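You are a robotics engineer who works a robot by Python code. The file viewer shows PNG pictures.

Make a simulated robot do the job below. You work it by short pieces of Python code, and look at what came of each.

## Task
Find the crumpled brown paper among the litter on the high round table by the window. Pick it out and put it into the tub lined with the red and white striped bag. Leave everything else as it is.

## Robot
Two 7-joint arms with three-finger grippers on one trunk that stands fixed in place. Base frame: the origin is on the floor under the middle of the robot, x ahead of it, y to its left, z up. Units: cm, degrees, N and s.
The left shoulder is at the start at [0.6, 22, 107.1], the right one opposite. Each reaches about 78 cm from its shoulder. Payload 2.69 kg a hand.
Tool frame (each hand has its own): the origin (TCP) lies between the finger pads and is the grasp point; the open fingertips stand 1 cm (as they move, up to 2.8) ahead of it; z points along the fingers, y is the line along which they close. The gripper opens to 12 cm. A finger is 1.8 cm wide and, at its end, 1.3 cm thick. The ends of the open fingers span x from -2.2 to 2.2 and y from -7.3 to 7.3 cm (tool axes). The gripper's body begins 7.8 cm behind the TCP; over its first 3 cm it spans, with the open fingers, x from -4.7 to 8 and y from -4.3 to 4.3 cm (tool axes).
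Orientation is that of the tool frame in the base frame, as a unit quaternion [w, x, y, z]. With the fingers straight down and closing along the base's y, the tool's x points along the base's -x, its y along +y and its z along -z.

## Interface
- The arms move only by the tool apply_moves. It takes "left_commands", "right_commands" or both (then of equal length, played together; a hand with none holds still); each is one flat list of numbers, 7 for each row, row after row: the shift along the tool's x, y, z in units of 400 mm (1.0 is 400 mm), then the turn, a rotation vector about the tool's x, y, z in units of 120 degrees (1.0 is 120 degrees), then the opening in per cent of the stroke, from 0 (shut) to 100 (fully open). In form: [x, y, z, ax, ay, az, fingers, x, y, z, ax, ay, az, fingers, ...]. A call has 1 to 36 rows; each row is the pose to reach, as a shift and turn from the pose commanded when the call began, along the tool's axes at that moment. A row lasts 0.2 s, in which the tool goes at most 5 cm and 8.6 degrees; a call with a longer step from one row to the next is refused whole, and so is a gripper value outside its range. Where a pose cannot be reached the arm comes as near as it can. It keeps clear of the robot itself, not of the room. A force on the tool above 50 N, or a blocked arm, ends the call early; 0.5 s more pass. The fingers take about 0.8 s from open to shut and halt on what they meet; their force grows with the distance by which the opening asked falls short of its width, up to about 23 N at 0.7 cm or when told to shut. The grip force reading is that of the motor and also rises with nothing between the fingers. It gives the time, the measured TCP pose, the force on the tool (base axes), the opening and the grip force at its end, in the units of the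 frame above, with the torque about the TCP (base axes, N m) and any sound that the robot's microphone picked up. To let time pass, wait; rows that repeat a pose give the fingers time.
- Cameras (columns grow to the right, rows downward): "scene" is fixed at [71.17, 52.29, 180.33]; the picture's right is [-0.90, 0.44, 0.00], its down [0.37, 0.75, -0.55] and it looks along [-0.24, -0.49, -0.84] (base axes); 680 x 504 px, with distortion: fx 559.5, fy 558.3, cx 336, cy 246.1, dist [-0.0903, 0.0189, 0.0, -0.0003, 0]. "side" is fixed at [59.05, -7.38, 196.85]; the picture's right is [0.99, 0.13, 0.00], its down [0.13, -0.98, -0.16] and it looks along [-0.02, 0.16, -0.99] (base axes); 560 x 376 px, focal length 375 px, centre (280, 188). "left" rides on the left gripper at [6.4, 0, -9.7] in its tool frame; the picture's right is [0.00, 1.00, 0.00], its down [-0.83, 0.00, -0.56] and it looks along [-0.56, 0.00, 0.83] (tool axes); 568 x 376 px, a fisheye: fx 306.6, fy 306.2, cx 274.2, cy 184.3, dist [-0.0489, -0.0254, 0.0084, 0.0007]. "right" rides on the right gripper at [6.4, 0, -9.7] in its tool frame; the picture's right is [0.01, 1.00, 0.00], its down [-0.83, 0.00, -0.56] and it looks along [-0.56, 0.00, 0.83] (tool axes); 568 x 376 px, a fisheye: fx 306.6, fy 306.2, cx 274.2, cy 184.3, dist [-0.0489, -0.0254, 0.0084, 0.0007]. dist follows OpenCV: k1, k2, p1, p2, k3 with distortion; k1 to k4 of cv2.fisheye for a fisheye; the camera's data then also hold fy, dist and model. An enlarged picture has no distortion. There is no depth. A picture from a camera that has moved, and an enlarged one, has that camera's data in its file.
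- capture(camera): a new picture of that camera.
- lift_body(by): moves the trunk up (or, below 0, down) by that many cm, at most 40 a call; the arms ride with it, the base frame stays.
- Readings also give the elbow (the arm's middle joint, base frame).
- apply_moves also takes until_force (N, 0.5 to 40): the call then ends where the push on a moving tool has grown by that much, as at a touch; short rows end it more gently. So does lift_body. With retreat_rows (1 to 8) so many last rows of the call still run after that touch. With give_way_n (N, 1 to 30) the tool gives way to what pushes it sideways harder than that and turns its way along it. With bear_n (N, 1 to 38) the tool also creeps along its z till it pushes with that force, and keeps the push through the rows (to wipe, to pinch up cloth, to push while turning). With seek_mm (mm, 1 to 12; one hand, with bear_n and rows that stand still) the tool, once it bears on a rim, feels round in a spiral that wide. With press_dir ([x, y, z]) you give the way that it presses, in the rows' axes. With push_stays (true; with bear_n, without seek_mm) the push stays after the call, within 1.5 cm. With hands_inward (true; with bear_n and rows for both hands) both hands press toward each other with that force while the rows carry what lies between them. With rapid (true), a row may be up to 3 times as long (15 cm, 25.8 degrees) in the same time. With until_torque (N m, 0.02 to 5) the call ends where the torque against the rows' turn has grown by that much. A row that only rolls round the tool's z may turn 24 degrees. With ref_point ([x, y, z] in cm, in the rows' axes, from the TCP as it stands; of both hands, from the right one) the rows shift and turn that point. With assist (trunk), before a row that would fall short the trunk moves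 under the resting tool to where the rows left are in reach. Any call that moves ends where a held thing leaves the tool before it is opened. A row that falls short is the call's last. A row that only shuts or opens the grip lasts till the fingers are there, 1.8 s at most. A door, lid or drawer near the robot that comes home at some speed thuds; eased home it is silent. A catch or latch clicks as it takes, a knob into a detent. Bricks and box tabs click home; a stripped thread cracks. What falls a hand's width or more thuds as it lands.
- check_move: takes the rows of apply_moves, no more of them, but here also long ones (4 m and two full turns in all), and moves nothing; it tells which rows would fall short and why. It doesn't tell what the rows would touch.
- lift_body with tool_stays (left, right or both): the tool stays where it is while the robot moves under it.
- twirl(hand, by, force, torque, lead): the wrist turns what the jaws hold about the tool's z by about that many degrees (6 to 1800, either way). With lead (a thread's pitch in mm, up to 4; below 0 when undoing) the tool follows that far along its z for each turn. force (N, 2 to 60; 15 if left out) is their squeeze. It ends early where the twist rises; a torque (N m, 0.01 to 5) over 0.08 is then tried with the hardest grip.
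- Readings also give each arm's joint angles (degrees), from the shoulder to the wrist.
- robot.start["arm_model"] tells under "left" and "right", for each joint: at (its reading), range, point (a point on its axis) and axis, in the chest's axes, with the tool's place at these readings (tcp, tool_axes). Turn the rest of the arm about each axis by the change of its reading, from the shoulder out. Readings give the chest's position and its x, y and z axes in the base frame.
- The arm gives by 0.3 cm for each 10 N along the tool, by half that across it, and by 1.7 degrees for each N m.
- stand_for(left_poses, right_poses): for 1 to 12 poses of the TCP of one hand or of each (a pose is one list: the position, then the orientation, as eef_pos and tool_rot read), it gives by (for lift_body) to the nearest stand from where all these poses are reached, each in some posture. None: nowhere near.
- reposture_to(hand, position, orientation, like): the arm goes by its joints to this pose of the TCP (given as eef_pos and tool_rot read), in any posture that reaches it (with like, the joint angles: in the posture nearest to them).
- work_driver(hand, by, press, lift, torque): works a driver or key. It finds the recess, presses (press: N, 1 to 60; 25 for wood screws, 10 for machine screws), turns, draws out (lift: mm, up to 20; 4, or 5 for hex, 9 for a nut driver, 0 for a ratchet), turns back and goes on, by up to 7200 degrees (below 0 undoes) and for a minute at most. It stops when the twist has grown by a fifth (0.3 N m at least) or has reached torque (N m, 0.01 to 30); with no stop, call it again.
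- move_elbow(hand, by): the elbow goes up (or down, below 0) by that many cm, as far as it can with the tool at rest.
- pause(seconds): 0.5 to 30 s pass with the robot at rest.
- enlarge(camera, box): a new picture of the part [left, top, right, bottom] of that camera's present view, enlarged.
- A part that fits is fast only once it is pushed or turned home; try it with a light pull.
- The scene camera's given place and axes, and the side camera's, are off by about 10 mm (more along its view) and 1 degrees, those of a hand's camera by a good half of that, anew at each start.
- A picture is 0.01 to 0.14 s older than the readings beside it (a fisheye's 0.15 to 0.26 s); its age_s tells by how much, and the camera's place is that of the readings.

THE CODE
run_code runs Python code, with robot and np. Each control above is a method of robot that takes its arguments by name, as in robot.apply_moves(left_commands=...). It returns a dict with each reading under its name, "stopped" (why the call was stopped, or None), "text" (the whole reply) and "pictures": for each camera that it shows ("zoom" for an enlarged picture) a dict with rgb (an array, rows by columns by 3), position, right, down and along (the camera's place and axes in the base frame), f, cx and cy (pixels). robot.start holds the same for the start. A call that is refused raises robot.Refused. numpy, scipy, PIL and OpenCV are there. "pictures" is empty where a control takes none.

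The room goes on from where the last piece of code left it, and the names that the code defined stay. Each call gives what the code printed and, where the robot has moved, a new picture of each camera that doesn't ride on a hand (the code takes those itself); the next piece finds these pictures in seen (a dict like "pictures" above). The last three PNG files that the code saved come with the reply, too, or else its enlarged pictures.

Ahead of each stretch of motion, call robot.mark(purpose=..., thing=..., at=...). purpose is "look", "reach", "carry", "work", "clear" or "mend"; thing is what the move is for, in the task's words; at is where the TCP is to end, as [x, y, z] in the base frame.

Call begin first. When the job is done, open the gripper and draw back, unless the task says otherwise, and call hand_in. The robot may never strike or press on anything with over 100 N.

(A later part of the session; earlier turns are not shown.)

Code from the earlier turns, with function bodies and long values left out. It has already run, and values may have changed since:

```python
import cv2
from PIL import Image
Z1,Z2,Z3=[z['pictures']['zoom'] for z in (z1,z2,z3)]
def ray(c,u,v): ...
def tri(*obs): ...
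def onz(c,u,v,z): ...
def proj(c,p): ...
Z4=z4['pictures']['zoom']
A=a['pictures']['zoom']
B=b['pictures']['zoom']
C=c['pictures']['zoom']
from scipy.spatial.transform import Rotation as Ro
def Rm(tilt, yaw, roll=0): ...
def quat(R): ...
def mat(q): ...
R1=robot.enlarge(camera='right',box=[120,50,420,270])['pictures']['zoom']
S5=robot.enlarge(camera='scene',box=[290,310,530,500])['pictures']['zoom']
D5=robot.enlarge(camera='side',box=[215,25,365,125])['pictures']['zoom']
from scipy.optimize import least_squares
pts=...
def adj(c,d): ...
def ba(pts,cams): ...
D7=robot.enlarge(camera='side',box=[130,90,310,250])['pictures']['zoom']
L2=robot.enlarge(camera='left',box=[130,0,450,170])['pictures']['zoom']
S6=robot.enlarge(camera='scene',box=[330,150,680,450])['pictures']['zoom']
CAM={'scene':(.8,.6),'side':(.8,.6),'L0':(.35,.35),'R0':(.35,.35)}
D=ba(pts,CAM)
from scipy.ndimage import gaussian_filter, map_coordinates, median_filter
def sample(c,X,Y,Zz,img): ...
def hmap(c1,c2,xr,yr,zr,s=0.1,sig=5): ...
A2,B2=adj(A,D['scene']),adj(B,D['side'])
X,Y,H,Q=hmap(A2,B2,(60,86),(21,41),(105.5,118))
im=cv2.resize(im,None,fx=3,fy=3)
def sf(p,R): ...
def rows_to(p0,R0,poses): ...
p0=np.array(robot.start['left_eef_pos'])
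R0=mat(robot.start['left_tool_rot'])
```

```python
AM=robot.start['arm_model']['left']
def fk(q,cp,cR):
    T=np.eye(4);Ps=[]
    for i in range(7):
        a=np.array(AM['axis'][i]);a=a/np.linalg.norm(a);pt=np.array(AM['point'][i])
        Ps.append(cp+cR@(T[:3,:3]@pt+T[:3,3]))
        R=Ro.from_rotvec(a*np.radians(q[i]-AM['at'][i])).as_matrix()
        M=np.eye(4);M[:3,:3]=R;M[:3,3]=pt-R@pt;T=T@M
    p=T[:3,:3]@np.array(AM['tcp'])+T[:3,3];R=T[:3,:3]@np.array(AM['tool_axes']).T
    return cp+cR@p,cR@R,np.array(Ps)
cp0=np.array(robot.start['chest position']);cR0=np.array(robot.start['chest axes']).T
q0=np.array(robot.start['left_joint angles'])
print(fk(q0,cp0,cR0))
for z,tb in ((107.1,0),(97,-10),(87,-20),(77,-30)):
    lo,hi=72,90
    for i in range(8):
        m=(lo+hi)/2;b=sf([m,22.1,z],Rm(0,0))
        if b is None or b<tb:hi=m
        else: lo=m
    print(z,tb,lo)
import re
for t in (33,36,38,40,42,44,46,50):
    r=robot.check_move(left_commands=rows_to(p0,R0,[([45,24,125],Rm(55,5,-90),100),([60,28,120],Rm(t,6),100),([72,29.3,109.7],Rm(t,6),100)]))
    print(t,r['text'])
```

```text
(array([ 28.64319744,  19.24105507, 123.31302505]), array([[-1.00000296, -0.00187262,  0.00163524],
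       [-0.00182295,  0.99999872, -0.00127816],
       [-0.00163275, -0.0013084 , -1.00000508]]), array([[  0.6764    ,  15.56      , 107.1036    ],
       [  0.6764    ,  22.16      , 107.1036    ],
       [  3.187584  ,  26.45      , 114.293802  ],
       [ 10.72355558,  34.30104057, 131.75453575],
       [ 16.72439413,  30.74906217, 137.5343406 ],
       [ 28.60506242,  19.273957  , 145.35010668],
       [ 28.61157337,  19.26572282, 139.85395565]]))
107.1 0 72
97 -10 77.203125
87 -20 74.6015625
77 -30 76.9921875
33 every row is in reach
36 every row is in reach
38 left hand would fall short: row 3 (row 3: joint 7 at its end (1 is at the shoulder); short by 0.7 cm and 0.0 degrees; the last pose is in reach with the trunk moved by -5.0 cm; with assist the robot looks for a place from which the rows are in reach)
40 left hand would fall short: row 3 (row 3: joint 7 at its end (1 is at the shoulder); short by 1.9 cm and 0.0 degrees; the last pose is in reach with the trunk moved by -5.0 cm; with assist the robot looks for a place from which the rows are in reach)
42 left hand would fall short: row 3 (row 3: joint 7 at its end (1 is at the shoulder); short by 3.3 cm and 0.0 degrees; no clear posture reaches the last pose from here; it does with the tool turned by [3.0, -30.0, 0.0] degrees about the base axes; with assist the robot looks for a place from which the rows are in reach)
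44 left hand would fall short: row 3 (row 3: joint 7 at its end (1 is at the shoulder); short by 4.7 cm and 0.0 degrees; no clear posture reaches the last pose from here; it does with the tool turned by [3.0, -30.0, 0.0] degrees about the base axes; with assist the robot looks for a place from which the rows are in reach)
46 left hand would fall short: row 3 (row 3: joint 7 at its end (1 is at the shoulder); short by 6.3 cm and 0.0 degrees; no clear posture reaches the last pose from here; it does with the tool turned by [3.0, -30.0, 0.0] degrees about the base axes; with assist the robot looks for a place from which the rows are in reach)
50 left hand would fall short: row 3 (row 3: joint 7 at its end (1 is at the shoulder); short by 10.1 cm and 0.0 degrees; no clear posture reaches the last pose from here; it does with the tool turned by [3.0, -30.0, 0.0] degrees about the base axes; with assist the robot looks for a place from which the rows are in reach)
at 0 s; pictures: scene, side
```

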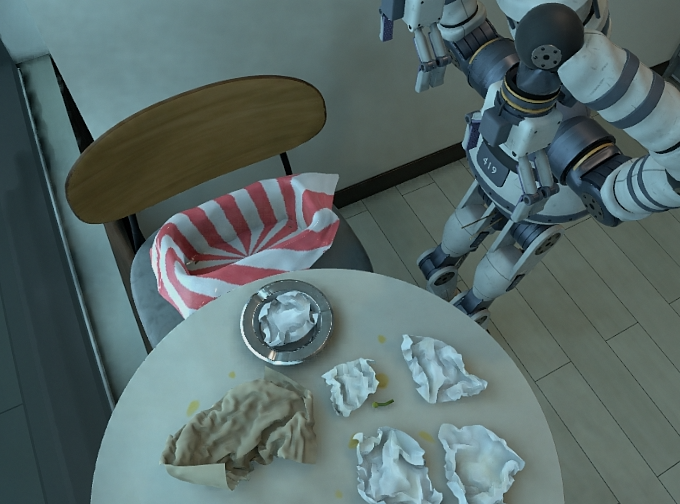

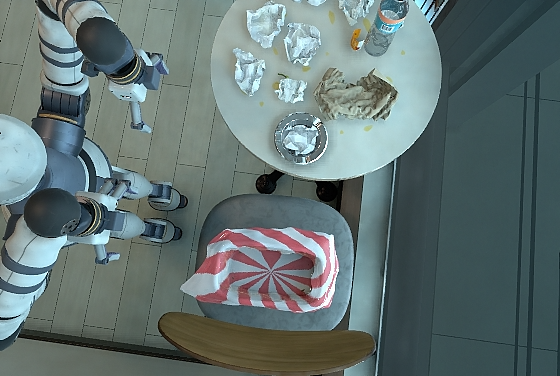

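```python
T1=adj(robot.enlarge(camera='side',box=[175,210,355,330])['pictures']['zoom'],D['side'])
T2=adj(robot.enlarge(camera='right',box=[160,90,310,270])['pictures']['zoom'],D['R0'])
T3=adj(Z4,D['scene'])
X,Y,H,Q=hmap(T1,T2,(36,80),(-30,0),(68,92),s=0.15,sig=6)
print('    ',' '.join('%4.0f'%x for x in X[0,::10]))
for i in range(0,X.shape[0],7): print('%5.1f'%Y[i,0],' '.join('%4.0f'%(H[i,j]) if Q[i,j]>.8 else '   .' for j in range(0,X.shape[1],10)))
im=sample(T1,X,Y,X*0+83,T1['rgb']);im=cv2.resize(im,None,fx=3,fy=3)
for x in range(36,80,2):cv2.line(im,((x-36)*20,0),((x-36)*20,600),(255,255,0),1) if x%10==0 else None;cv2.putText(im,str(x),((x-36)*20,12),0,.4,(255,255,0))
for y in range(-28,0,2):cv2.line(im,(0,(-y)*20),(880,(-y)*20),(255,255,0),1) if y%10==0 else None;cv2.putText(im,str(y),(0,(-y)*20),0,.4,(255,255,0))
Image.fromarray(im).save('o.png');Image.fromarray(T2['rgb']).save('t2.png')
```

```text
36   37   39   40   42   43   45   46   48   49   51   52   54   55   57   58   60   61   63   64   66   67   69   70   72   73   75   76   78   79
  0.0   76    .    .    .    .    .    .    .   70   71    .    .    .    .    .    .    .   77   78   78    .    .    .    .    .    .    .    .    .    .
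 -1.1   74    .    .    .    .    .    .    .    .    .    .    .    .    .    .    .    .   77   78   78    .    .    .    .    .    .    .    .    .    .
 -2.1   74   74    .    .    .    .    .    .   78   77    .    .    .    .    .   78    .    .   78   79    .    .    .   80   82   81    .    .    .    .
 -3.1   74    .    .    .    .    .    .   78   78   77    .    .    .    .    .   79    .    .    .    .    .    .    .    .   82    .    .    .    .    .
 -4.2   74    .    .    .    .    .    .   78   78    .    .   80    .    .    .    .    .    .    .    .    .    .    .   83    .    .    .   88    .    .
 -5.2    .    .    .   81   81    .    .    .    .    .    .    .    .    .   82    .    .    .    .    .    .    .    .   83    .    .   88   88    .    .
 -6.3    .    .   81   81   81    .    .    .    .   83    .    .    .    .   83   83    .    .    .    .    .    .    .    .   84    .    .    .    .    .
 -7.3    .    .   81   81   82   82    .    .    .    .    .    .    .   85    .   83    .    .    .    .    .    .    .    .    .    .    .    .    .    .
 -8.4    .   81   81    .   82   82    .    .    .    .    .    .    .    .    .    .   84    .    .    .    .    .    .    .    .    .    .    .    .    .
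 -9.4    .   81   81    .    .    .    .    .    .    .    .    .    .    .    .    .    .    .    .    .    .    .    .    .    .   85    .    .    .    .
-10.5    .    .    .    .    .   84    .    .    .    .    .    .    .    .    .    .    .    .    .    .    .    .    .    .    .   85    .    .    .   81
-11.5   73   73    .    .   84   84    .    .    .    .    .    .    .    .    .    .    .    .    .    .   71   71   71    .    .    .    .    .    .   86
-12.6   73   73    .    .   84    .    .    .    .    .    .   71   71   71   71    .   71   71   71   71   71   71   71    .    .    .    .    .    .    .
-13.7   73   73    .    .   84    .    .    .    .    .    .   71   71   71   71   71   71   71   71    .   71   71   71   71    .    .    .    .    .    .
-14.7   73    .    .    .   84    .    .    .    .    .   72   71   71   71   71   71   71   71   71   71   71   72   71   71   71    .    .    .    .    .
-15.8    .    .    .    .   84    .    .    .    .    .   71   71   71   71   71   71   71   71   71   71   71   72   72   71    .    .    .    .   87   87
-16.8   77    .    .    .   84    .    .    .    .    .   71   71   71   71   71   71   71   71   71   71   71   71   72   71    .    .    .    .   87   87
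-17.8   77    .    .   82   84    .    .    .    .    .   71   71   71   71   71   71   71   71   70   70   71   71   71   71   71    .    .    .   87   82
-18.9   77    .   80   82    .    .    .    .    .    .   71   71   71   71   71   71   71   71   71   70   70   70   71   71    .    .    .    .   82   82
-19.9   77    .   80   84    .    .    .    .    .    .   71   71   71   71   71   71   71    .   71   71   71   71   71    .    .    .    .    .    .   82
-21.0   78   80   80    .    .    .    .    .    .    .    .   71    .    .    .    .    .    .    .    .   71   71   71    .    .    .    .    .    .    .
-22.1    .    .    .    .    .    .    .    .    .    .    .    .    .    .    .    .    .    .    .    .    .   71   71    .    .    .    .    .    .    .
-23.1    .    .   82   83    .    .    .    .    .    .    .    .    .    .    .    .    .    .    .    .    .    .    .    .    .    .    .    .    .    .
-24.1   78    .    .    .    .    .    .    .    .    .    .    .    .    .    .    .    .    .    .    .    .    .    .    .    .    .    .    .    .    .
-25.2   78    .    .    .    .    .    .    .    .    .    .    .    .   84    .    .    .   84   84    .    .    .    .    .    .    .    .    .    .    .
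-26.2    .    .    .    .    .    .    .    .    .    .    .    .    .   84   84    .    .    .    .    .    .    .    .    .    .    .    .    .    .    .
-27.3    .    .    .    .    .    .    .    .    .    .    .    .    .   84    .    .    .    .    .    .    .    .    .    .    .    .    .    .    .    .
-28.3    .    .    .    .   72    .    .    .   69    .    .    .    .    .    .    .    .    .    .    .    .    .    .    .    .    .    .    .    .    .
-29.4    .    .    .    .   72    .    .    .   69    .    .    .    .    .    .    .    .    .    .    .    .    .    .    .    .    .    .    .    .    .
at 0 s; pictures: o.png, t2.png
```

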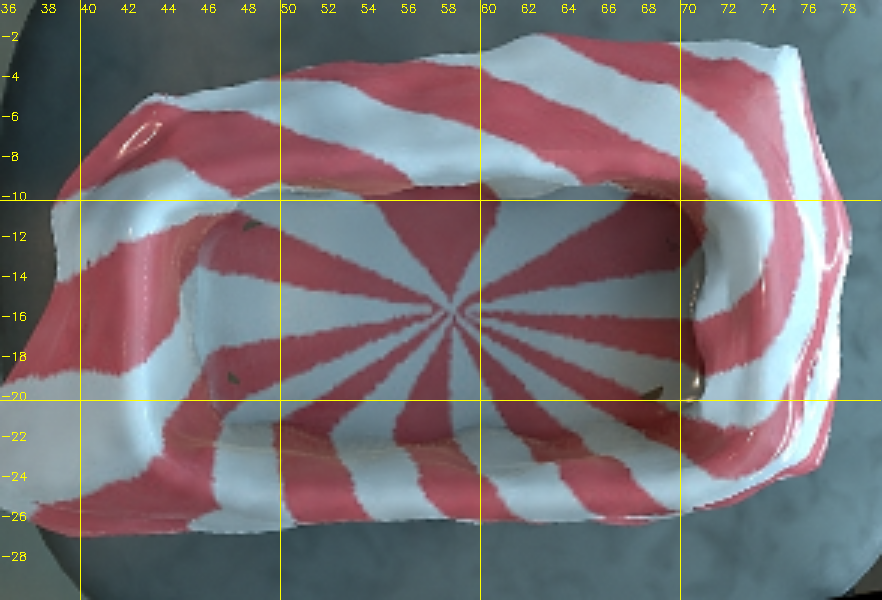

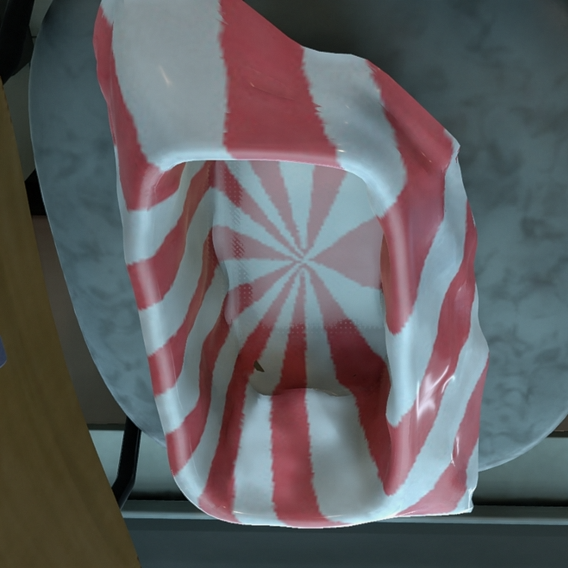

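```python
for z,tb in ((107.1,0),(97,-10),(87,-20),(77,-30)):
    lo,hi=50,70
    R=Rm(40,0,150)
    for i in range(8):
        m=(lo+hi)/2;b=sf(np.array([m,22.1,z])+22*R[:,2],R)
        if b is None or b<tb:hi=m
        else: lo=m
    print(z,tb,lo)
# litter heights under the approach
X,Y,H,Q=hmap(adj(S5,D['scene']),adj(D5,D['side']),(42,66),(22,46),(105.5,116))
print('    ',' '.join('%5.0f'%x for x in X[0,::10]))
for i in range(0,X.shape[0],10): print('%4.0f'%Y[i,0],' '.join('%5.1f'%(H[i,j]-100) if Q[i,j]>.7 else '    .' for j in range(0,X.shape[1],10)))
C2=adj(C,D['side'])
print('bottle',onz(C2,372,90,106.4),'ashtray',onz(C2,223,274,109),onz(C2,277,274,109))
print('edge',[onz(C2,u,v,106.4)[:2].tolist() for u,v in [(43,140),(60,220),(110,295),(190,343),(270,356)]])
```

```text
107.1 0 50
97 -10 55.46875
87 -20 52.578125
77 -30 55.0
        42    43    44    45    46    47    48    49    50    51    52    53    54    55    56    57    58    59    60    61    62    63    64    65
  46     .   7.8   7.8   7.9   8.0   6.6   6.8   6.9   7.4   7.6     .     .     .     .     .   7.0   7.1   7.6     .     .     .     .     .     .
  45     .   7.8   7.9   8.0   8.0   6.5   6.7   6.9   7.4   7.8     .     .     .     .     .     .   7.3   7.8   8.2     .     .     .     .     .
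  44     .     .   7.9   8.0   7.8     .     .   6.8   6.9   6.7   6.3     .   9.2     .   8.2   8.0   7.8     .     .   7.5   7.7     .     .     .
  43     .     .     .   7.8   7.7   7.4     .     .     .   7.1   6.8     .   9.3   9.4   8.0   8.0   8.0     .     .   7.1     .     .     .     .
  42     .     .     .     .   7.5   7.4   7.3     .     .     .   6.3     .   9.7   9.8     .   8.1   8.2   8.2     .   6.8     .     .     .     .
  41   8.4     .   7.7     .     .     .     .     .     .     .   6.3     .   9.7   9.5     .   7.8   7.6   7.6     .     .     .   7.9     .     .
  40     .     .     .     .     .     .   6.7     .     .     .   6.3     .   9.3     .     .   7.6     .   7.7   7.7     .   8.6   8.0     .     .
  39   7.9   7.7   7.5     .     .     .     .     .   7.4     .     .     .     .     .     .   7.7   8.0     .     .     .   8.9   6.5     .     .
  38   8.0   7.9     .     .   7.2     .     .     .   7.4   7.3     .     .     .     .     .   7.7   7.8     .     .     .   6.6     .     .   6.2
  37   8.0     .     .     .     .   7.6   7.8     .     .   7.3   7.0   6.4   6.4   6.3   6.3     .     .     .     .     .     .     .   5.5   6.2
  36   9.1     .     .     .   7.4   7.5   7.9     .     .     .   6.3   6.4   6.4   6.4   6.4     .     .     .     .     .     .     .   7.0     .
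  35   9.5   9.5   9.5     .   7.2   7.5   7.9   7.8   7.3   7.2   9.6   6.4   6.4   6.4   6.4     .     .     .     .   6.7     .     .     .     .
  34   9.0   8.7   8.6   6.9   7.2   7.5   7.5   7.4   7.1   7.1  10.9   6.5     .     .     .     .     .     .   7.1   7.0   7.1     .     .     .
  33   8.3     .     .   7.2   7.3   7.6   7.5     .   6.5   6.8   6.5   6.7     .     .     .     .     .   7.3   7.3   7.2   7.2     .   9.3   9.7
  32   7.6   7.4   7.4   7.4   7.4     .     .     .   6.6   7.1   6.3   6.6   8.7   9.0   8.2   8.4   8.1   7.8   8.0     .   8.4   9.5   9.5   9.5
  31   7.4   7.4   7.4   7.4   7.4     .     .     .   6.8   7.3   6.6     .   8.9     .   7.9   8.2   8.3   8.3   8.9   9.0   9.0   9.4   9.3   9.3
  30     .   7.4   7.4   7.2   7.1   7.0  10.1     .   8.4   6.3     .     .     .     .   7.8   7.8   8.2   8.2   8.3   9.0   8.8   9.0   9.0     .
  29     .     .   7.2   7.1   7.1     .     .   8.3   8.3     .     .     .     .     .   7.6   7.6   7.7   7.8   8.1   8.4   8.3     .     .     .
  28     .     .     .     .   7.1     .     .     .   6.4   6.4   6.5     .     .   7.5   7.2     .     .     .     .   8.2   8.2     .     .     .
  27     .     .     .     .  12.5  12.3     .     .   6.4   6.4   6.4     .     .     .   7.2     .   7.5   7.4     .     .     .     .     .     .
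  26     .     .     .     .     .  12.3     .     .   6.4   6.4     .     .     .     .   7.0     .     .     .     .     .     .     .     .     .
  25     .     .     .     .     .     .     .     .     .     .     .     .   6.3   7.1   7.9     .     .     .     .     .     .     .     .     .
  24     .     .     .     .     .     .     .     .     .     .     .     .   6.1   7.9   8.2     .     .     .     .     .     .     .     .     .
  23     .     .     .     .     .     .     .     .     .     .     .     .   7.6   8.3   8.5     .     .     .   6.0   6.0     .     .     .     .
bottle [ 78.2  46.9 106.4] ashtray [ 61.78  18.57 109.  ] [ 68.37  19.46 109.  ]
edge [[36.35, 34.1], [40.27, 23.63], [48.07, 14.72], [58.87, 9.97], [68.96, 9.67]]
at 0 s; pictures: scene, side
```

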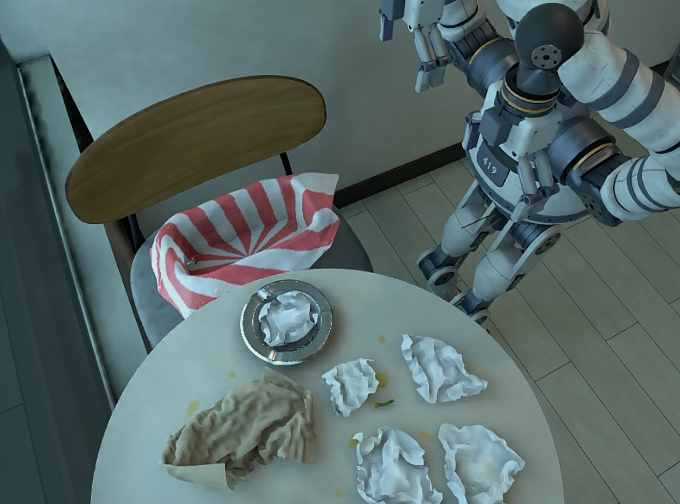

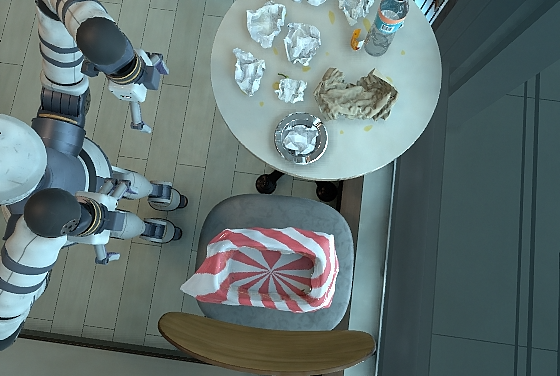

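```python
cur={'p':p0.copy(),'R':R0.copy()}
def ease(n,a=0.2):
    t=(np.arange(n)+.5)/n;v=np.minimum(1,np.minimum(t,1-t)/a);s=np.cumsum(v);return s/s[-1]
def steps(poses):
    pp,RR=cur['p'],cur['R'];m=[0,0]
    for p,R,g in poses:
        m[0]=max(m[0],np.linalg.norm(p-pp));m[1]=max(m[1],np.degrees(Ro.from_matrix(RR.T@R).magnitude()));pp,RR=p,R
    return m
def chk(poses): return robot.check_move(left_commands=rows_to(cur['p'],cur['R'],poses))['text']
def go(poses,**k):
    r=robot.apply_moves(left_commands=rows_to(cur['p'],cur['R'],poses),**k)
    if r['stopped']: cur['p']=np.array(r['left_eef_pos']);cur['R']=mat(r['left_tool_rot'])
    else: cur['p']=np.array(poses[-1][0],float);cur['R']=poses[-1][1]
    print(r['text']);return r
pA=np.array([61.5,27.5,126.])
path1=[(p0+(pA-p0)*s,Rm(90-53*s,9*s,-180+180*s),100) for s in ease(29,.17)]
print(steps(path1),chk(path1))
```

```text
[np.float64(1.4158150238614482), np.float64(7.552290100313388)] every row is in reach
at 0 s; pictures: scene, side
```

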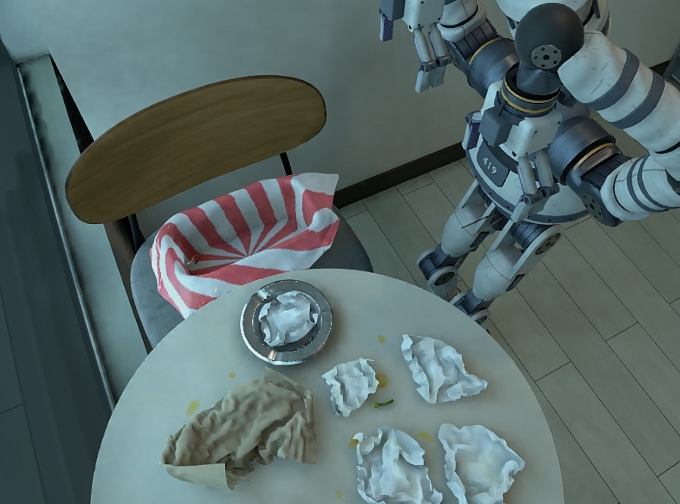

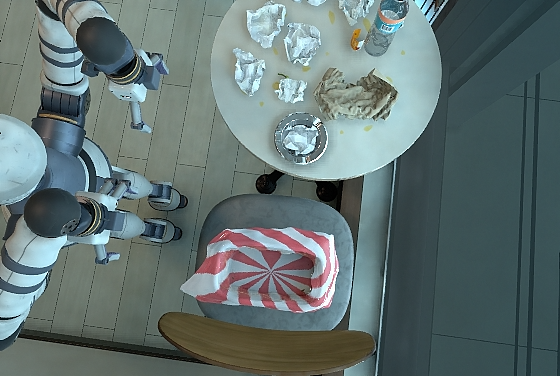

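```python
robot.mark(purpose='reach',thing='crumpled brown paper',at=[72,29.2,109.8])
r=go(path1)
LA=robot.capture(camera='left')['pictures']['left'];Image.fromarray(LA['rgb']).save('l.png')
print(proj(LA,[72,30,110]))
```

```text
time_s: 6.2
left_eef_pos: [61.49, 27.36, 126.1]
left_tool_rot: [-0.035, 0.892, 0.07, 0.446]
left_force: [0.7, -0.3, 0.0]
left_moment: [0.03, 0.0, 0.01]
left_grip_width: 11.99
left_grasp_force: 0.0
left_joint angles: [141.1, 22.9, 73.0, 43.7, -88.4, -71.3, -151.7]
left_elbow: [21.75, 30.98, 125.71]
right_eef_pos: [27.16, -7.12, 123.36]
right_tool_rot: [0.001, 0.0, 1.0, 0.0]
right_force: [0.3, -0.1, 0.2]
right_moment: [0.01, 0.0, -0.02]
right_grip_width: 12.01
right_grasp_force: 0.0
right_joint angles: [163.4, 14.9, 73.5, 70.9, -30.9, -112.5, 58.9]
right_elbow: [13.79, -26.9, 132.65]
left joints allow a turn about the tool's z of: [20.0, -320.0]
trunk travel left (down, up): [-43.2, 0.5]
chest position: [-1.5, -0.04, 107.38]
chest axes: [[0.9888, 0.0, -0.1493], [0.0, 1.0, 0.0001], [0.1493, -0.0001, 0.9888]]
[265.71376041 135.3657425 ]
at 6 s; pictures: scene, side, l.png
```

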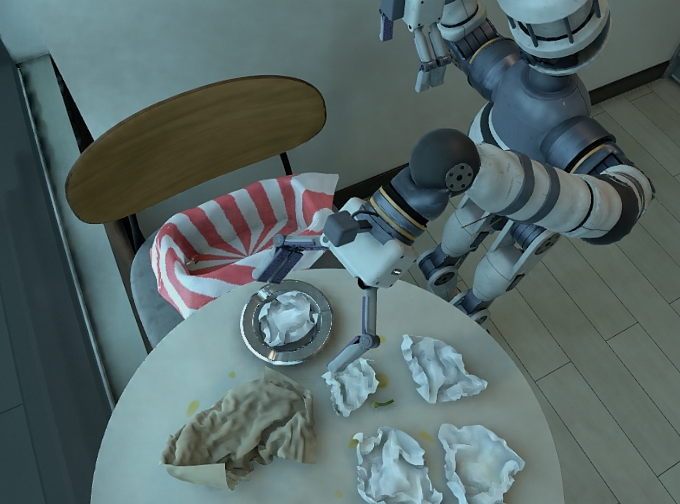

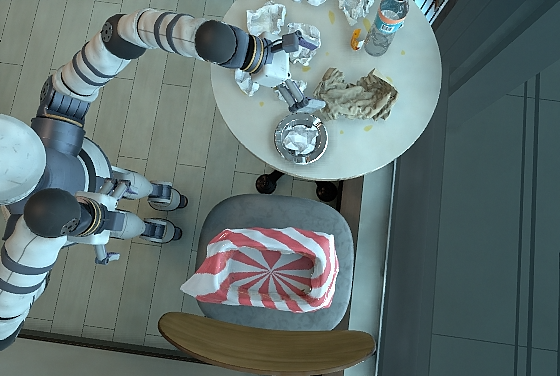

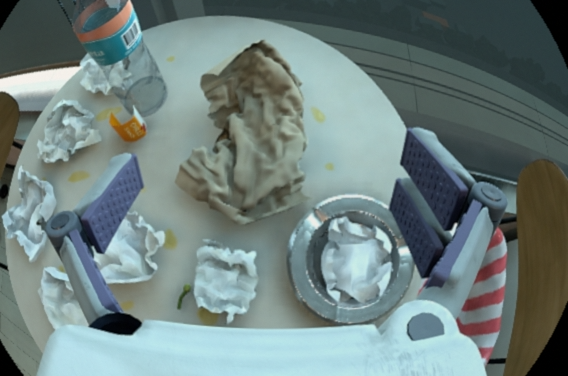

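```python
LA1=robot.enlarge(camera='left',box=[140,30,360,330])['pictures']['zoom']
r=robot.lift_body(by=-7);print(r['text'])
cur['p']=np.array(r['left_eef_pos']);cur['R']=mat(r['left_tool_rot'])
LB=robot.capture(camera='left')['pictures']['left']
LB1=robot.enlarge(camera='left',box=[110,0,380,300])['pictures']['zoom']
Image.fromarray(LA1['rgb']).save('la1.png');Image.fromarray(LB['rgb']).save('l.png');Image.fromarray(LB1['rgb']).save('lb1.png')
```

```text
time_s: 7.7
left_eef_pos: [61.29, 27.35, 119.47]
left_tool_rot: [-0.035, 0.892, 0.07, 0.445]
left_force: [0.3, -0.3, 0.0]
left_moment: [0.04, 0.0, 0.07]
left_grip_width: 11.99
left_grasp_force: 0.0
left_joint angles: [169.7, 26.7, 55.4, 58.5, -75.7, -67.0, -145.6]
left_elbow: [21.45, 33.04, 120.87]
right_eef_pos: [30.13, -7.1, 113.38]
right_tool_rot: [-0.05, -0.001, 0.999, 0.002]
right_force: [0.5, 0.3, -1.1]
right_moment: [-0.01, 0.01, 0.01]
right_grip_width: 12.01
right_grasp_force: 0.0
right_joint angles: [169.7, 17.8, 84.5, 75.5, -33.5, -115.0, 68.2]
right_elbow: [21.1, -28.22, 122.92]
trunk travel left (down, up): [-36.2, 7.5]
chest position: [2.77, 0.07, 100.22]
chest axes: [[0.9134, 0.0001, -0.407], [-0.0001, 1.0, 0.0002], [0.407, -0.0002, 0.9134]]
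the right hand was carried 3.0 cm aside
at 8 s; pictures: scene, side, la1.png, l.png, lb1.png
```

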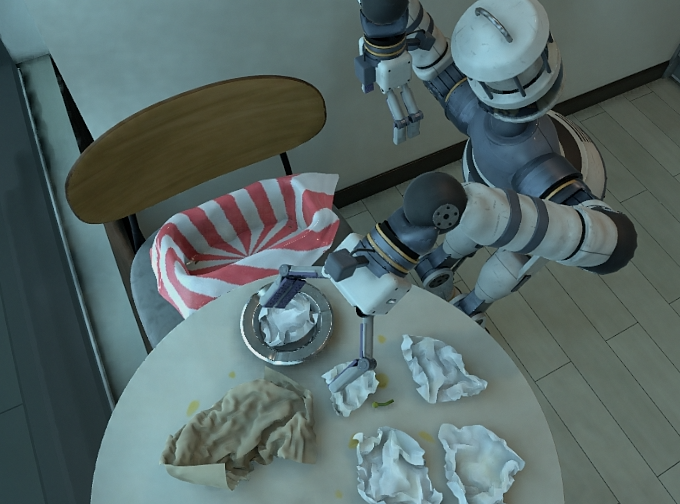

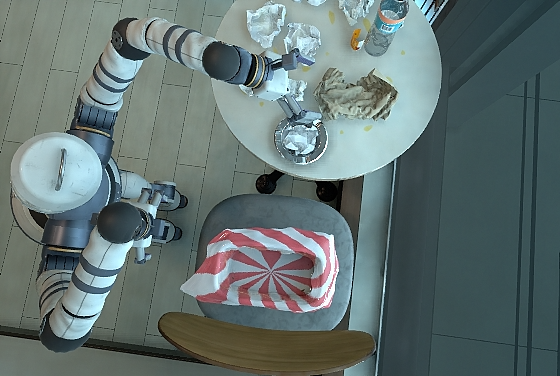

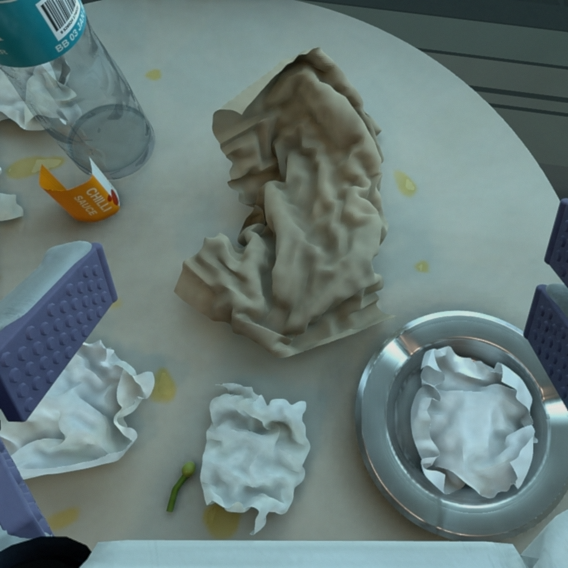

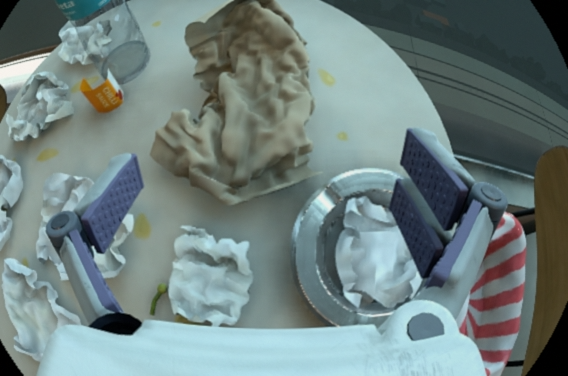

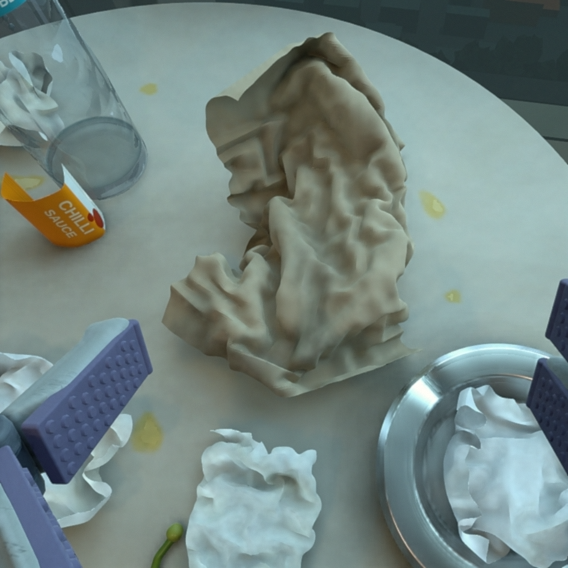

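```python
pts['st_s']+=[('LA',LA1,422,267),('LB',LB1,453,297)]
pts['st_l']+=[('LA',LA1,405,183),('LB',LB1,432,205)]
pts['st_b']+=[('LA',LA1,163,386),('LB',LB1,147,433)]
pts['stem_head']+=[('LA',LA1,188,468),('LB',LB1,175,531)]
pts['stem_tail']+=[('LA',LA1,170,510)]
pts['st_far']=[('side',Z2,415,71),('LA',LA1,153,75),('LB',LB1,148,89)]
pts['pc1']+=[('LA',LA1,394,316),('LB',LB1,420,351)]
pts['pc3']=[('scene',A,619,382),('side',B,132,42),('LA',LA1,174,291),('LB',LB1,162,321)]
def adjc(c,d):
    M=np.c_[c['right'],c['down'],c['along']];return adj(c,np.r_[M@d[:3],M@d[3:]])
def ba2():
    cams={'scene':(.8,.6),'side':(.8,.6),'L':(.35,.35),'R0':(.35,.35),'L0':(.1,.12),'LA':(.1,.12),'LB':(.1,.12)}
    names=list(pts);cn=list(cams)
    x0=np.r_[np.zeros(6*len(cn)),np.concatenate([tri(*[o[1:] for o in pts[n]])[0] for n in names]),107]
    def res(x):
        r=[]
        for i,k in enumerate(cn): r+=list(x[6*i:6*i+3]/cams[k][0])+list(x[6*i+3:6*i+6]/cams[k][1])
        for j,n in enumerate(names):
            p=x[6*len(cn)+3*j:][:3]
            for k,c,u,v in pts[n]:
                i=cn.index(k)
                if k[0]=='L':c=adjc(c,x[12:18])
                o,d=ray(adj(c,x[6*i:6*i+6]),u,v);w=(p-o)/np.linalg.norm(p-o)
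                r+=list((w-d)/0.002)
            if n.startswith('st_'): r.append((p[2]-x[-1])/0.03)
            if n.startswith('fl_'): r.append((p[2])/0.1)
        return np.array(r)
    s=least_squares(res,x0);x=s.x
    cov=np.linalg.inv(s.jac.T@s.jac)
    print('cost',s.cost,'table',x[-1],'+-',cov[-1,-1]**.5)
    for j,n in enumerate(names):print(n,x[6*len(cn)+3*j:][:3].round(2))
    D={k:x[6*i:6*i+6] for i,k in enumerate(cn)}
    for k in D:print(k,D[k].round(2))
    return D
D=ba2()
LB2=adj(adjc(LB1,D['L']),D['LB']);LA2=adj(adjc(LA1,D['L']),D['LA']);B2=adj(B,D['side']);A2=adj(A,D['scene'])
X,Y,H,Q=hmap(LB2,B2,(60,86),(21,41),(105.5,118),sig=4)
X,Y,H2,Q2=hmap(LA2,A2,(60,86),(21,41),(105.5,118),sig=4)
H=np.where(Q2>Q,H2,H);Q=np.maximum(Q,Q2)
print('    ',' '.join('%5.0f'%x for x in X[0,::10]))
for i in range(0,X.shape[0],10): print('%4.0f'%Y[i,0],' '.join('%5.1f'%(H[i,j]-100) if Q[i,j]>.7 else '    .' for j in range(0,X.shape[1],10)))
im=sample(B2,X,Y,X*0+109,B['rgb']);im=cv2.resize(im,None,fx=3,fy=3)
for x in range(60,86,2):cv2.line(im,((x-60)*30,0),((x-60)*30,600),(255,255,0),1) if x%10==0 else None;cv2.putText(im,str(x),((x-60)*30,12),0,.4,(255,255,0))
for y in range(22,41,2):cv2.line(im,(0,(41-y)*30),(780,(41-y)*30),(255,255,0),1) if y%10==0 else None;cv2.putText(im,str(y),(0,(41-y)*30),0,.4,(255,255,0))
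ortho=im;Image.fromarray(im).save('o.png')
```

```text
cost 21.473898465860163 table 106.66657246465397 +- 0.3248977463439744
st_near [ 50.43  27.15 106.67]
stem_head [ 55.82  35.13 106.81]
stem_tail [ 53.43  35.67 106.66]
st_b [ 60.36  38.09 106.67]
st_c [ 51.98  41.86 106.67]
st_3 [ 65.34  42.93 106.67]
st_s [ 71.24  22.47 106.67]
st_l [ 77.77  24.39 106.67]
tub [ 58.18 -16.04  71.72]
bagc [ 30.72 -24.6   76.28]
bit [ 69.19 -20.49  71.29]
pc1 [ 66.8   24.17 108.26]
pc2 [ 75.85  35.54 116.25]
fl_1 [-0.53 28.8  -0.  ]
fl_2 [15.14 28.86 -0.  ]
fl_3 [31.18 28.77  0.01]
fl_4 [-16.63  28.6    0.  ]
fl_5 [-32.04  28.66  -0.  ]
fl_6 [ 30.91 -15.52   0.  ]
st_far [ 84.74  45.88 106.67]
pc3 [ 66.32  38.53 108.09]
scene [-0.8  -0.16  0.08  0.7  -0.41 -0.72]
side [ 0.28 -0.22  0.11 -0.14 -0.32  0.13]
L [ 0.23  0.11 -0.16  0.19  0.24 -0.29]
R0 [-0.14  0.27 -0.47 -0.48  0.05  0.  ]
L0 [-0.01  0.    0.06  0.03  0.03 -0.  ]
LA [-0.05 -0.02  0.17  0.01 -0.04  0.01]
LB [ 0.08  0.   -0.2  -0.04  0.04  0.03]
        60    61    62    63    64    65    66    67    68    69    70    71    72    73    74    75    76    77    78    79    80    81    82    83    84    85
  41     .     .     .     .     .  11.2  10.9     .   5.7     .   9.0   8.9  12.8  12.9     .     .     .     .     .     .     .     .     .     .     .     .
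  40     .     .     .     .     .     .  11.4  11.9   7.3     .     .   9.0  12.8  12.9     .     .     .     .     .     .     .     .     .     .  14.0  14.0
  39     .     .     .     .     .     .     .   7.7     .     .   7.9     .  12.9  12.4     .     .     .     .     .     .     .     .     .   5.5  14.0  14.1
  38     .     .     .     .     .   8.2   8.3   9.2   9.3   9.5   9.4     .  12.6     .     .  10.7  11.5     .     .     .     .     .  14.0  14.1  14.1  14.1
  37     .     .     .     .   6.4   8.4   8.7   8.7   9.6   9.9  10.2  14.0     .   8.2   8.8  10.0  10.8     .     .  12.9  12.2  11.3  14.1  14.1  14.1  14.2
  36     .     .     .   5.7   8.1   8.1   9.3   9.7   9.9  10.1  10.2     .   8.9   8.4   8.2   8.9  10.2  14.1     .     .     .     .  14.0  14.2  14.2  14.2
  35     .     .     .   7.3   8.6   8.7  10.0  10.1  10.3  17.7     .   7.5   8.2   7.8     .     .  14.3  14.6  14.2  14.2     .   8.0  14.0  14.3  14.3  14.3
  34     .     .     .   8.7   8.0   9.7  10.1  10.2  10.2   9.7   9.2   8.3     .   9.0   9.1   8.7   8.4  14.6   8.8  14.4  14.0  12.1  14.0  14.3  14.3  14.4
  33     .     .     .   9.0   8.2   9.8   9.9  10.0   9.6   9.8  10.0  11.2     .   9.3   8.9   8.6   8.5   8.8   9.2   9.7  14.0  14.1  14.0  14.4  14.4  14.4
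  32     .     .     .   9.2   9.6   9.7   9.7   9.9   9.8  10.1  10.3  10.5  10.5   8.9   8.8   8.7   9.0   9.0   9.5  10.3     .  12.3   7.5  14.5  14.5  14.5
  31     .     .     .   9.1   9.5   9.5   9.9  10.0  10.2  10.3  10.3  10.2   7.8   9.0   9.0   9.1   9.4   9.3   9.4  10.3  11.8  11.9   6.3  14.5  14.5  14.5
  30     .     .     .   8.9   9.0   9.8  10.0  10.3  10.5  10.3  10.2   9.3   6.4   9.2   9.1   9.2   9.3   9.4   9.3  11.5  11.7  11.7  15.4  14.6  14.6  14.6
  29   8.6   8.6     .   9.3   8.9   9.2  10.3  10.3  10.6  10.3  10.2  10.1   9.8   9.7   9.7   9.2   9.0  10.0  10.1  11.3  11.2  11.3  15.3  14.6  14.6  14.7
  28     .     .     .     .   8.8   8.2   8.2  10.5  10.7  13.3  10.4  10.2   9.8  10.0   9.8   9.5   9.4  10.1   7.5  15.6  11.9  15.3  15.2  14.7  14.7  14.7
  27     .     .     .     .   8.7   8.4   7.9   8.9  10.8  10.9  10.8  10.6  10.4  10.0   9.7   9.5   9.3   9.3  15.9   7.5  11.7  15.1  15.1  14.8  14.8  14.8
  26     .     .     .     .     .   8.1   7.5   8.2   8.8   8.7     .  10.6  10.6     .   9.4   9.1   9.0   9.1  15.9  15.9   7.2  14.7  14.8  14.8  14.8  14.8
  25     .     .     .     .     .   8.3   8.0     .     .     .     .     .     .     .     .  17.5     .  16.1  16.0   6.7  17.9  14.4  14.5  14.9  14.9  14.9
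  24     .     .     .     .   8.3   8.6     .     .     .     .     .     .     .     .     .  17.5   6.5   6.4     .   6.5  14.2  13.9     .  15.0  15.0  15.0
  23     .     .     .     .   5.5     .     .     .     .     .     .   6.5   6.6     .     .     .     .   6.4   6.3     .     .  13.3     .     .     .  15.0
  22     .     .     .     .     .     .     .     .     .     .     .   6.5   6.6  16.2     .     .     .     .     .     .  12.7  12.6     .     .     .     .
at 8 s; pictures: o.png
```

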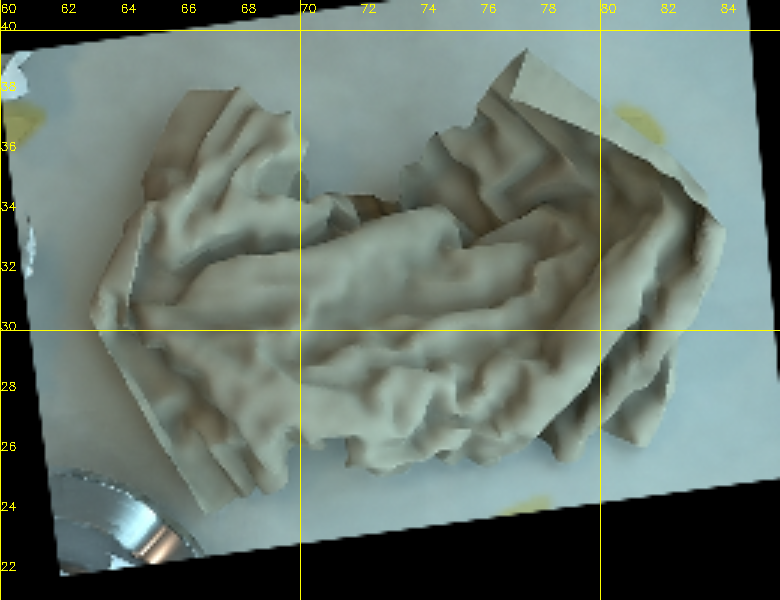

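```python
pG=np.array([72.2,30.05,110.1]);RG=Rm(37,4.5,0)
pB=pG-4.5*RG[:,2]+[0,0,.4]
def line(p1,R1,n,g0=100,g1=100,a=.3):
    p,R=cur['p'],cur['R'];rv=Ro.from_matrix(R.T@R1).as_rotvec()
    return [(p+(np.array(p1)-p)*s,R@Ro.from_rotvec(rv*s).as_matrix(),g0+(g1-g0)*s) for s in ease(n,a)]
path2=line(pB,RG,7)
t=chk(path2+[(pG,RG,100)]);print(t)
if t.startswith('every'):
    r=go(path2)
    LC=robot.capture(camera='left')['pictures']['left'];Image.fromarray(LC['rgb']).resize((1136,752)).save('l.png')
    Image.fromarray(robot.enlarge(camera='scene',box=[140,300,400,504])['pictures']['zoom']['rgb']).save('s.png')
    Image.fromarray(robot.enlarge(camera='side',box=[270,40,430,150])['pictures']['zoom']['rgb']).save('d.png')
```

```text
every row is in reach
time_s: 9.6
left_eef_pos: [68.99, 29.82, 112.77]
left_tool_rot: [-0.019, 0.894, 0.036, 0.446]
left_force: [-0.5, -1.3, 0.3]
left_moment: [-0.02, 0.0, 0.02]
left_grip_width: 11.99
left_grasp_force: 0.1
left_joint angles: [152.6, 25.5, 64.6, 42.7, -79.1, -60.3, -159.1]
left_elbow: [26.72, 32.31, 115.4]
right_eef_pos: [30.4, -7.13, 113.17]
right_tool_rot: [-0.052, 0.0, 0.999, 0.0]
right_force: [0.1, 0.0, -0.2]
right_moment: [-0.01, 0.0, 0.0]
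right_grip_width: 12.01
right_grasp_force: 0.0
right_joint angles: [169.6, 17.7, 84.4, 75.3, -33.6, -115.0, 68.1]
right_elbow: [20.88, -28.19, 122.63]
left joints allow a turn about the tool's z of: [10.0, -340.0]
trunk travel left (down, up): [-36.2, 7.5]
chest position: [2.9, -0.09, 100.11]
chest axes: [[0.9128, 0.0, -0.4083], [0.0, 1.0, 0.0001], [0.4083, -0.0001, 0.9128]]
at 10 s; pictures: scene, side, l.png, s.png, d.png
```

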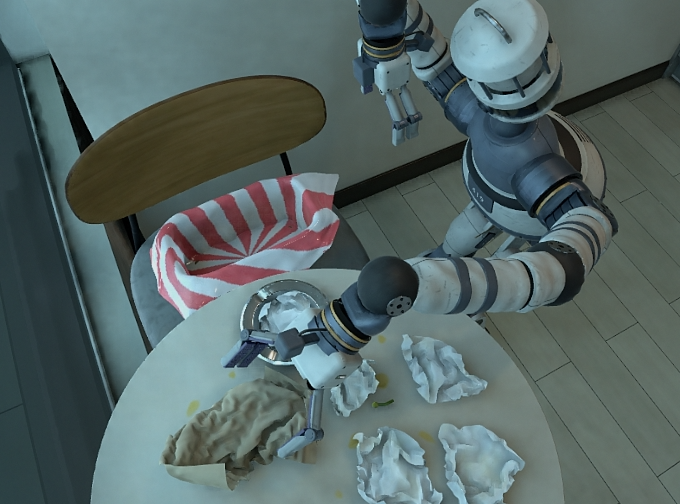

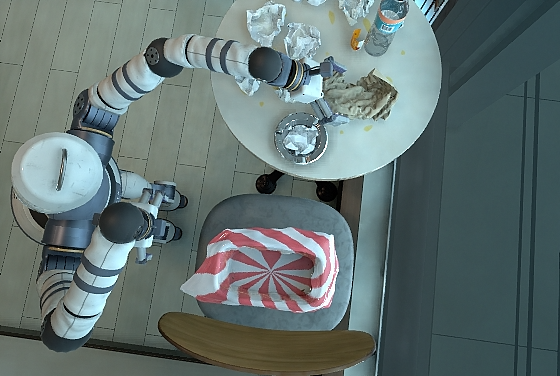

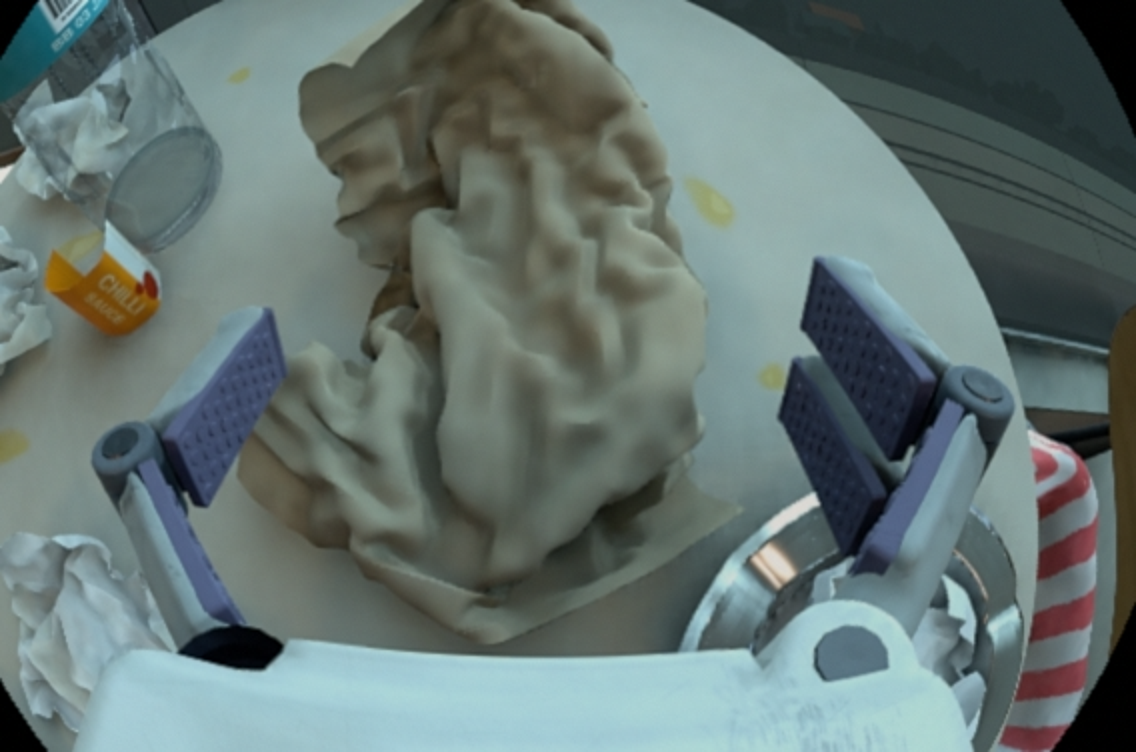

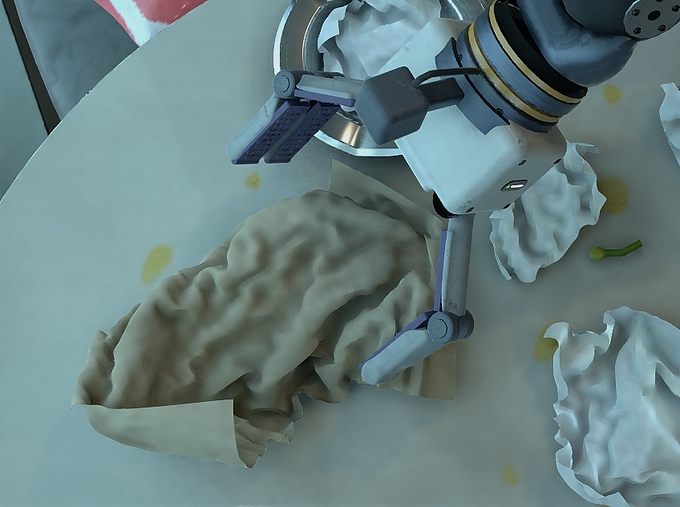

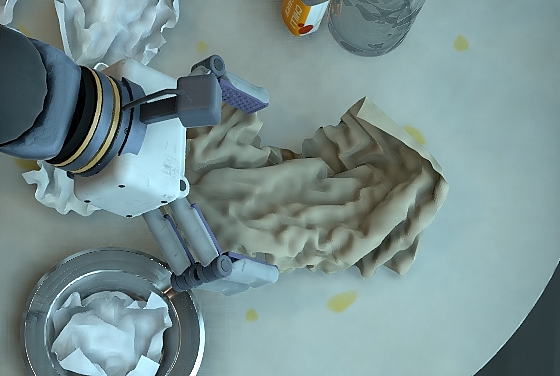

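```python
cur['p']=np.array([68.9,29.88,112.76])
r=go(line(pG,RG,8),until_force=4)
def views(sb=[140,300,400,504],db=[270,40,430,150]):
    global LC,SC,DC
    LC=robot.capture(camera='left')['pictures']['left'];Image.fromarray(LC['rgb']).resize((1136,752)).save('l.png')
    SC=robot.enlarge(camera='scene',box=sb)['pictures']['zoom'];Image.fromarray(SC['rgb']).save('s.png')
    DC=robot.enlarge(camera='side',box=db)['pictures']['zoom'];Image.fromarray(DC['rgb']).save('d.png')
views()
```

```text
time_s: 11.9
left_eef_pos: [72.3, 29.91, 110.08]
left_tool_rot: [-0.019, 0.894, 0.036, 0.446]
left_force: [0.2, -0.3, -0.4]
left_moment: [0.02, 0.02, 0.0]
left_grip_width: 11.99
left_grasp_force: 0.0
left_joint angles: [145.0, 18.4, 66.3, 26.5, -75.7, -58.3, -167.7]
left_elbow: [29.68, 28.97, 112.85]
right_eef_pos: [30.39, -7.11, 113.16]
right_tool_rot: [-0.053, 0.0, 0.999, 0.0]
right_force: [-0.7, -0.3, 0.8]
right_moment: [-0.01, -0.02, 0.01]
right_grip_width: 12.01
right_grasp_force: 0.0
right_joint angles: [169.6, 17.7, 84.4, 75.4, -33.6, -115.0, 68.1]
right_elbow: [20.88, -28.19, 122.63]
left joints allow a turn about the tool's z of: [0.0, -340.0]
trunk travel left (down, up): [-36.2, 7.5]
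chest position: [2.89, -0.07, 100.11]
chest axes: [[0.9129, 0.0, -0.4082], [0.0, 1.0, -0.0001], [0.4082, 0.0001, 0.9129]]
at 12 s; pictures: scene, side, l.png, s.png, d.png
```

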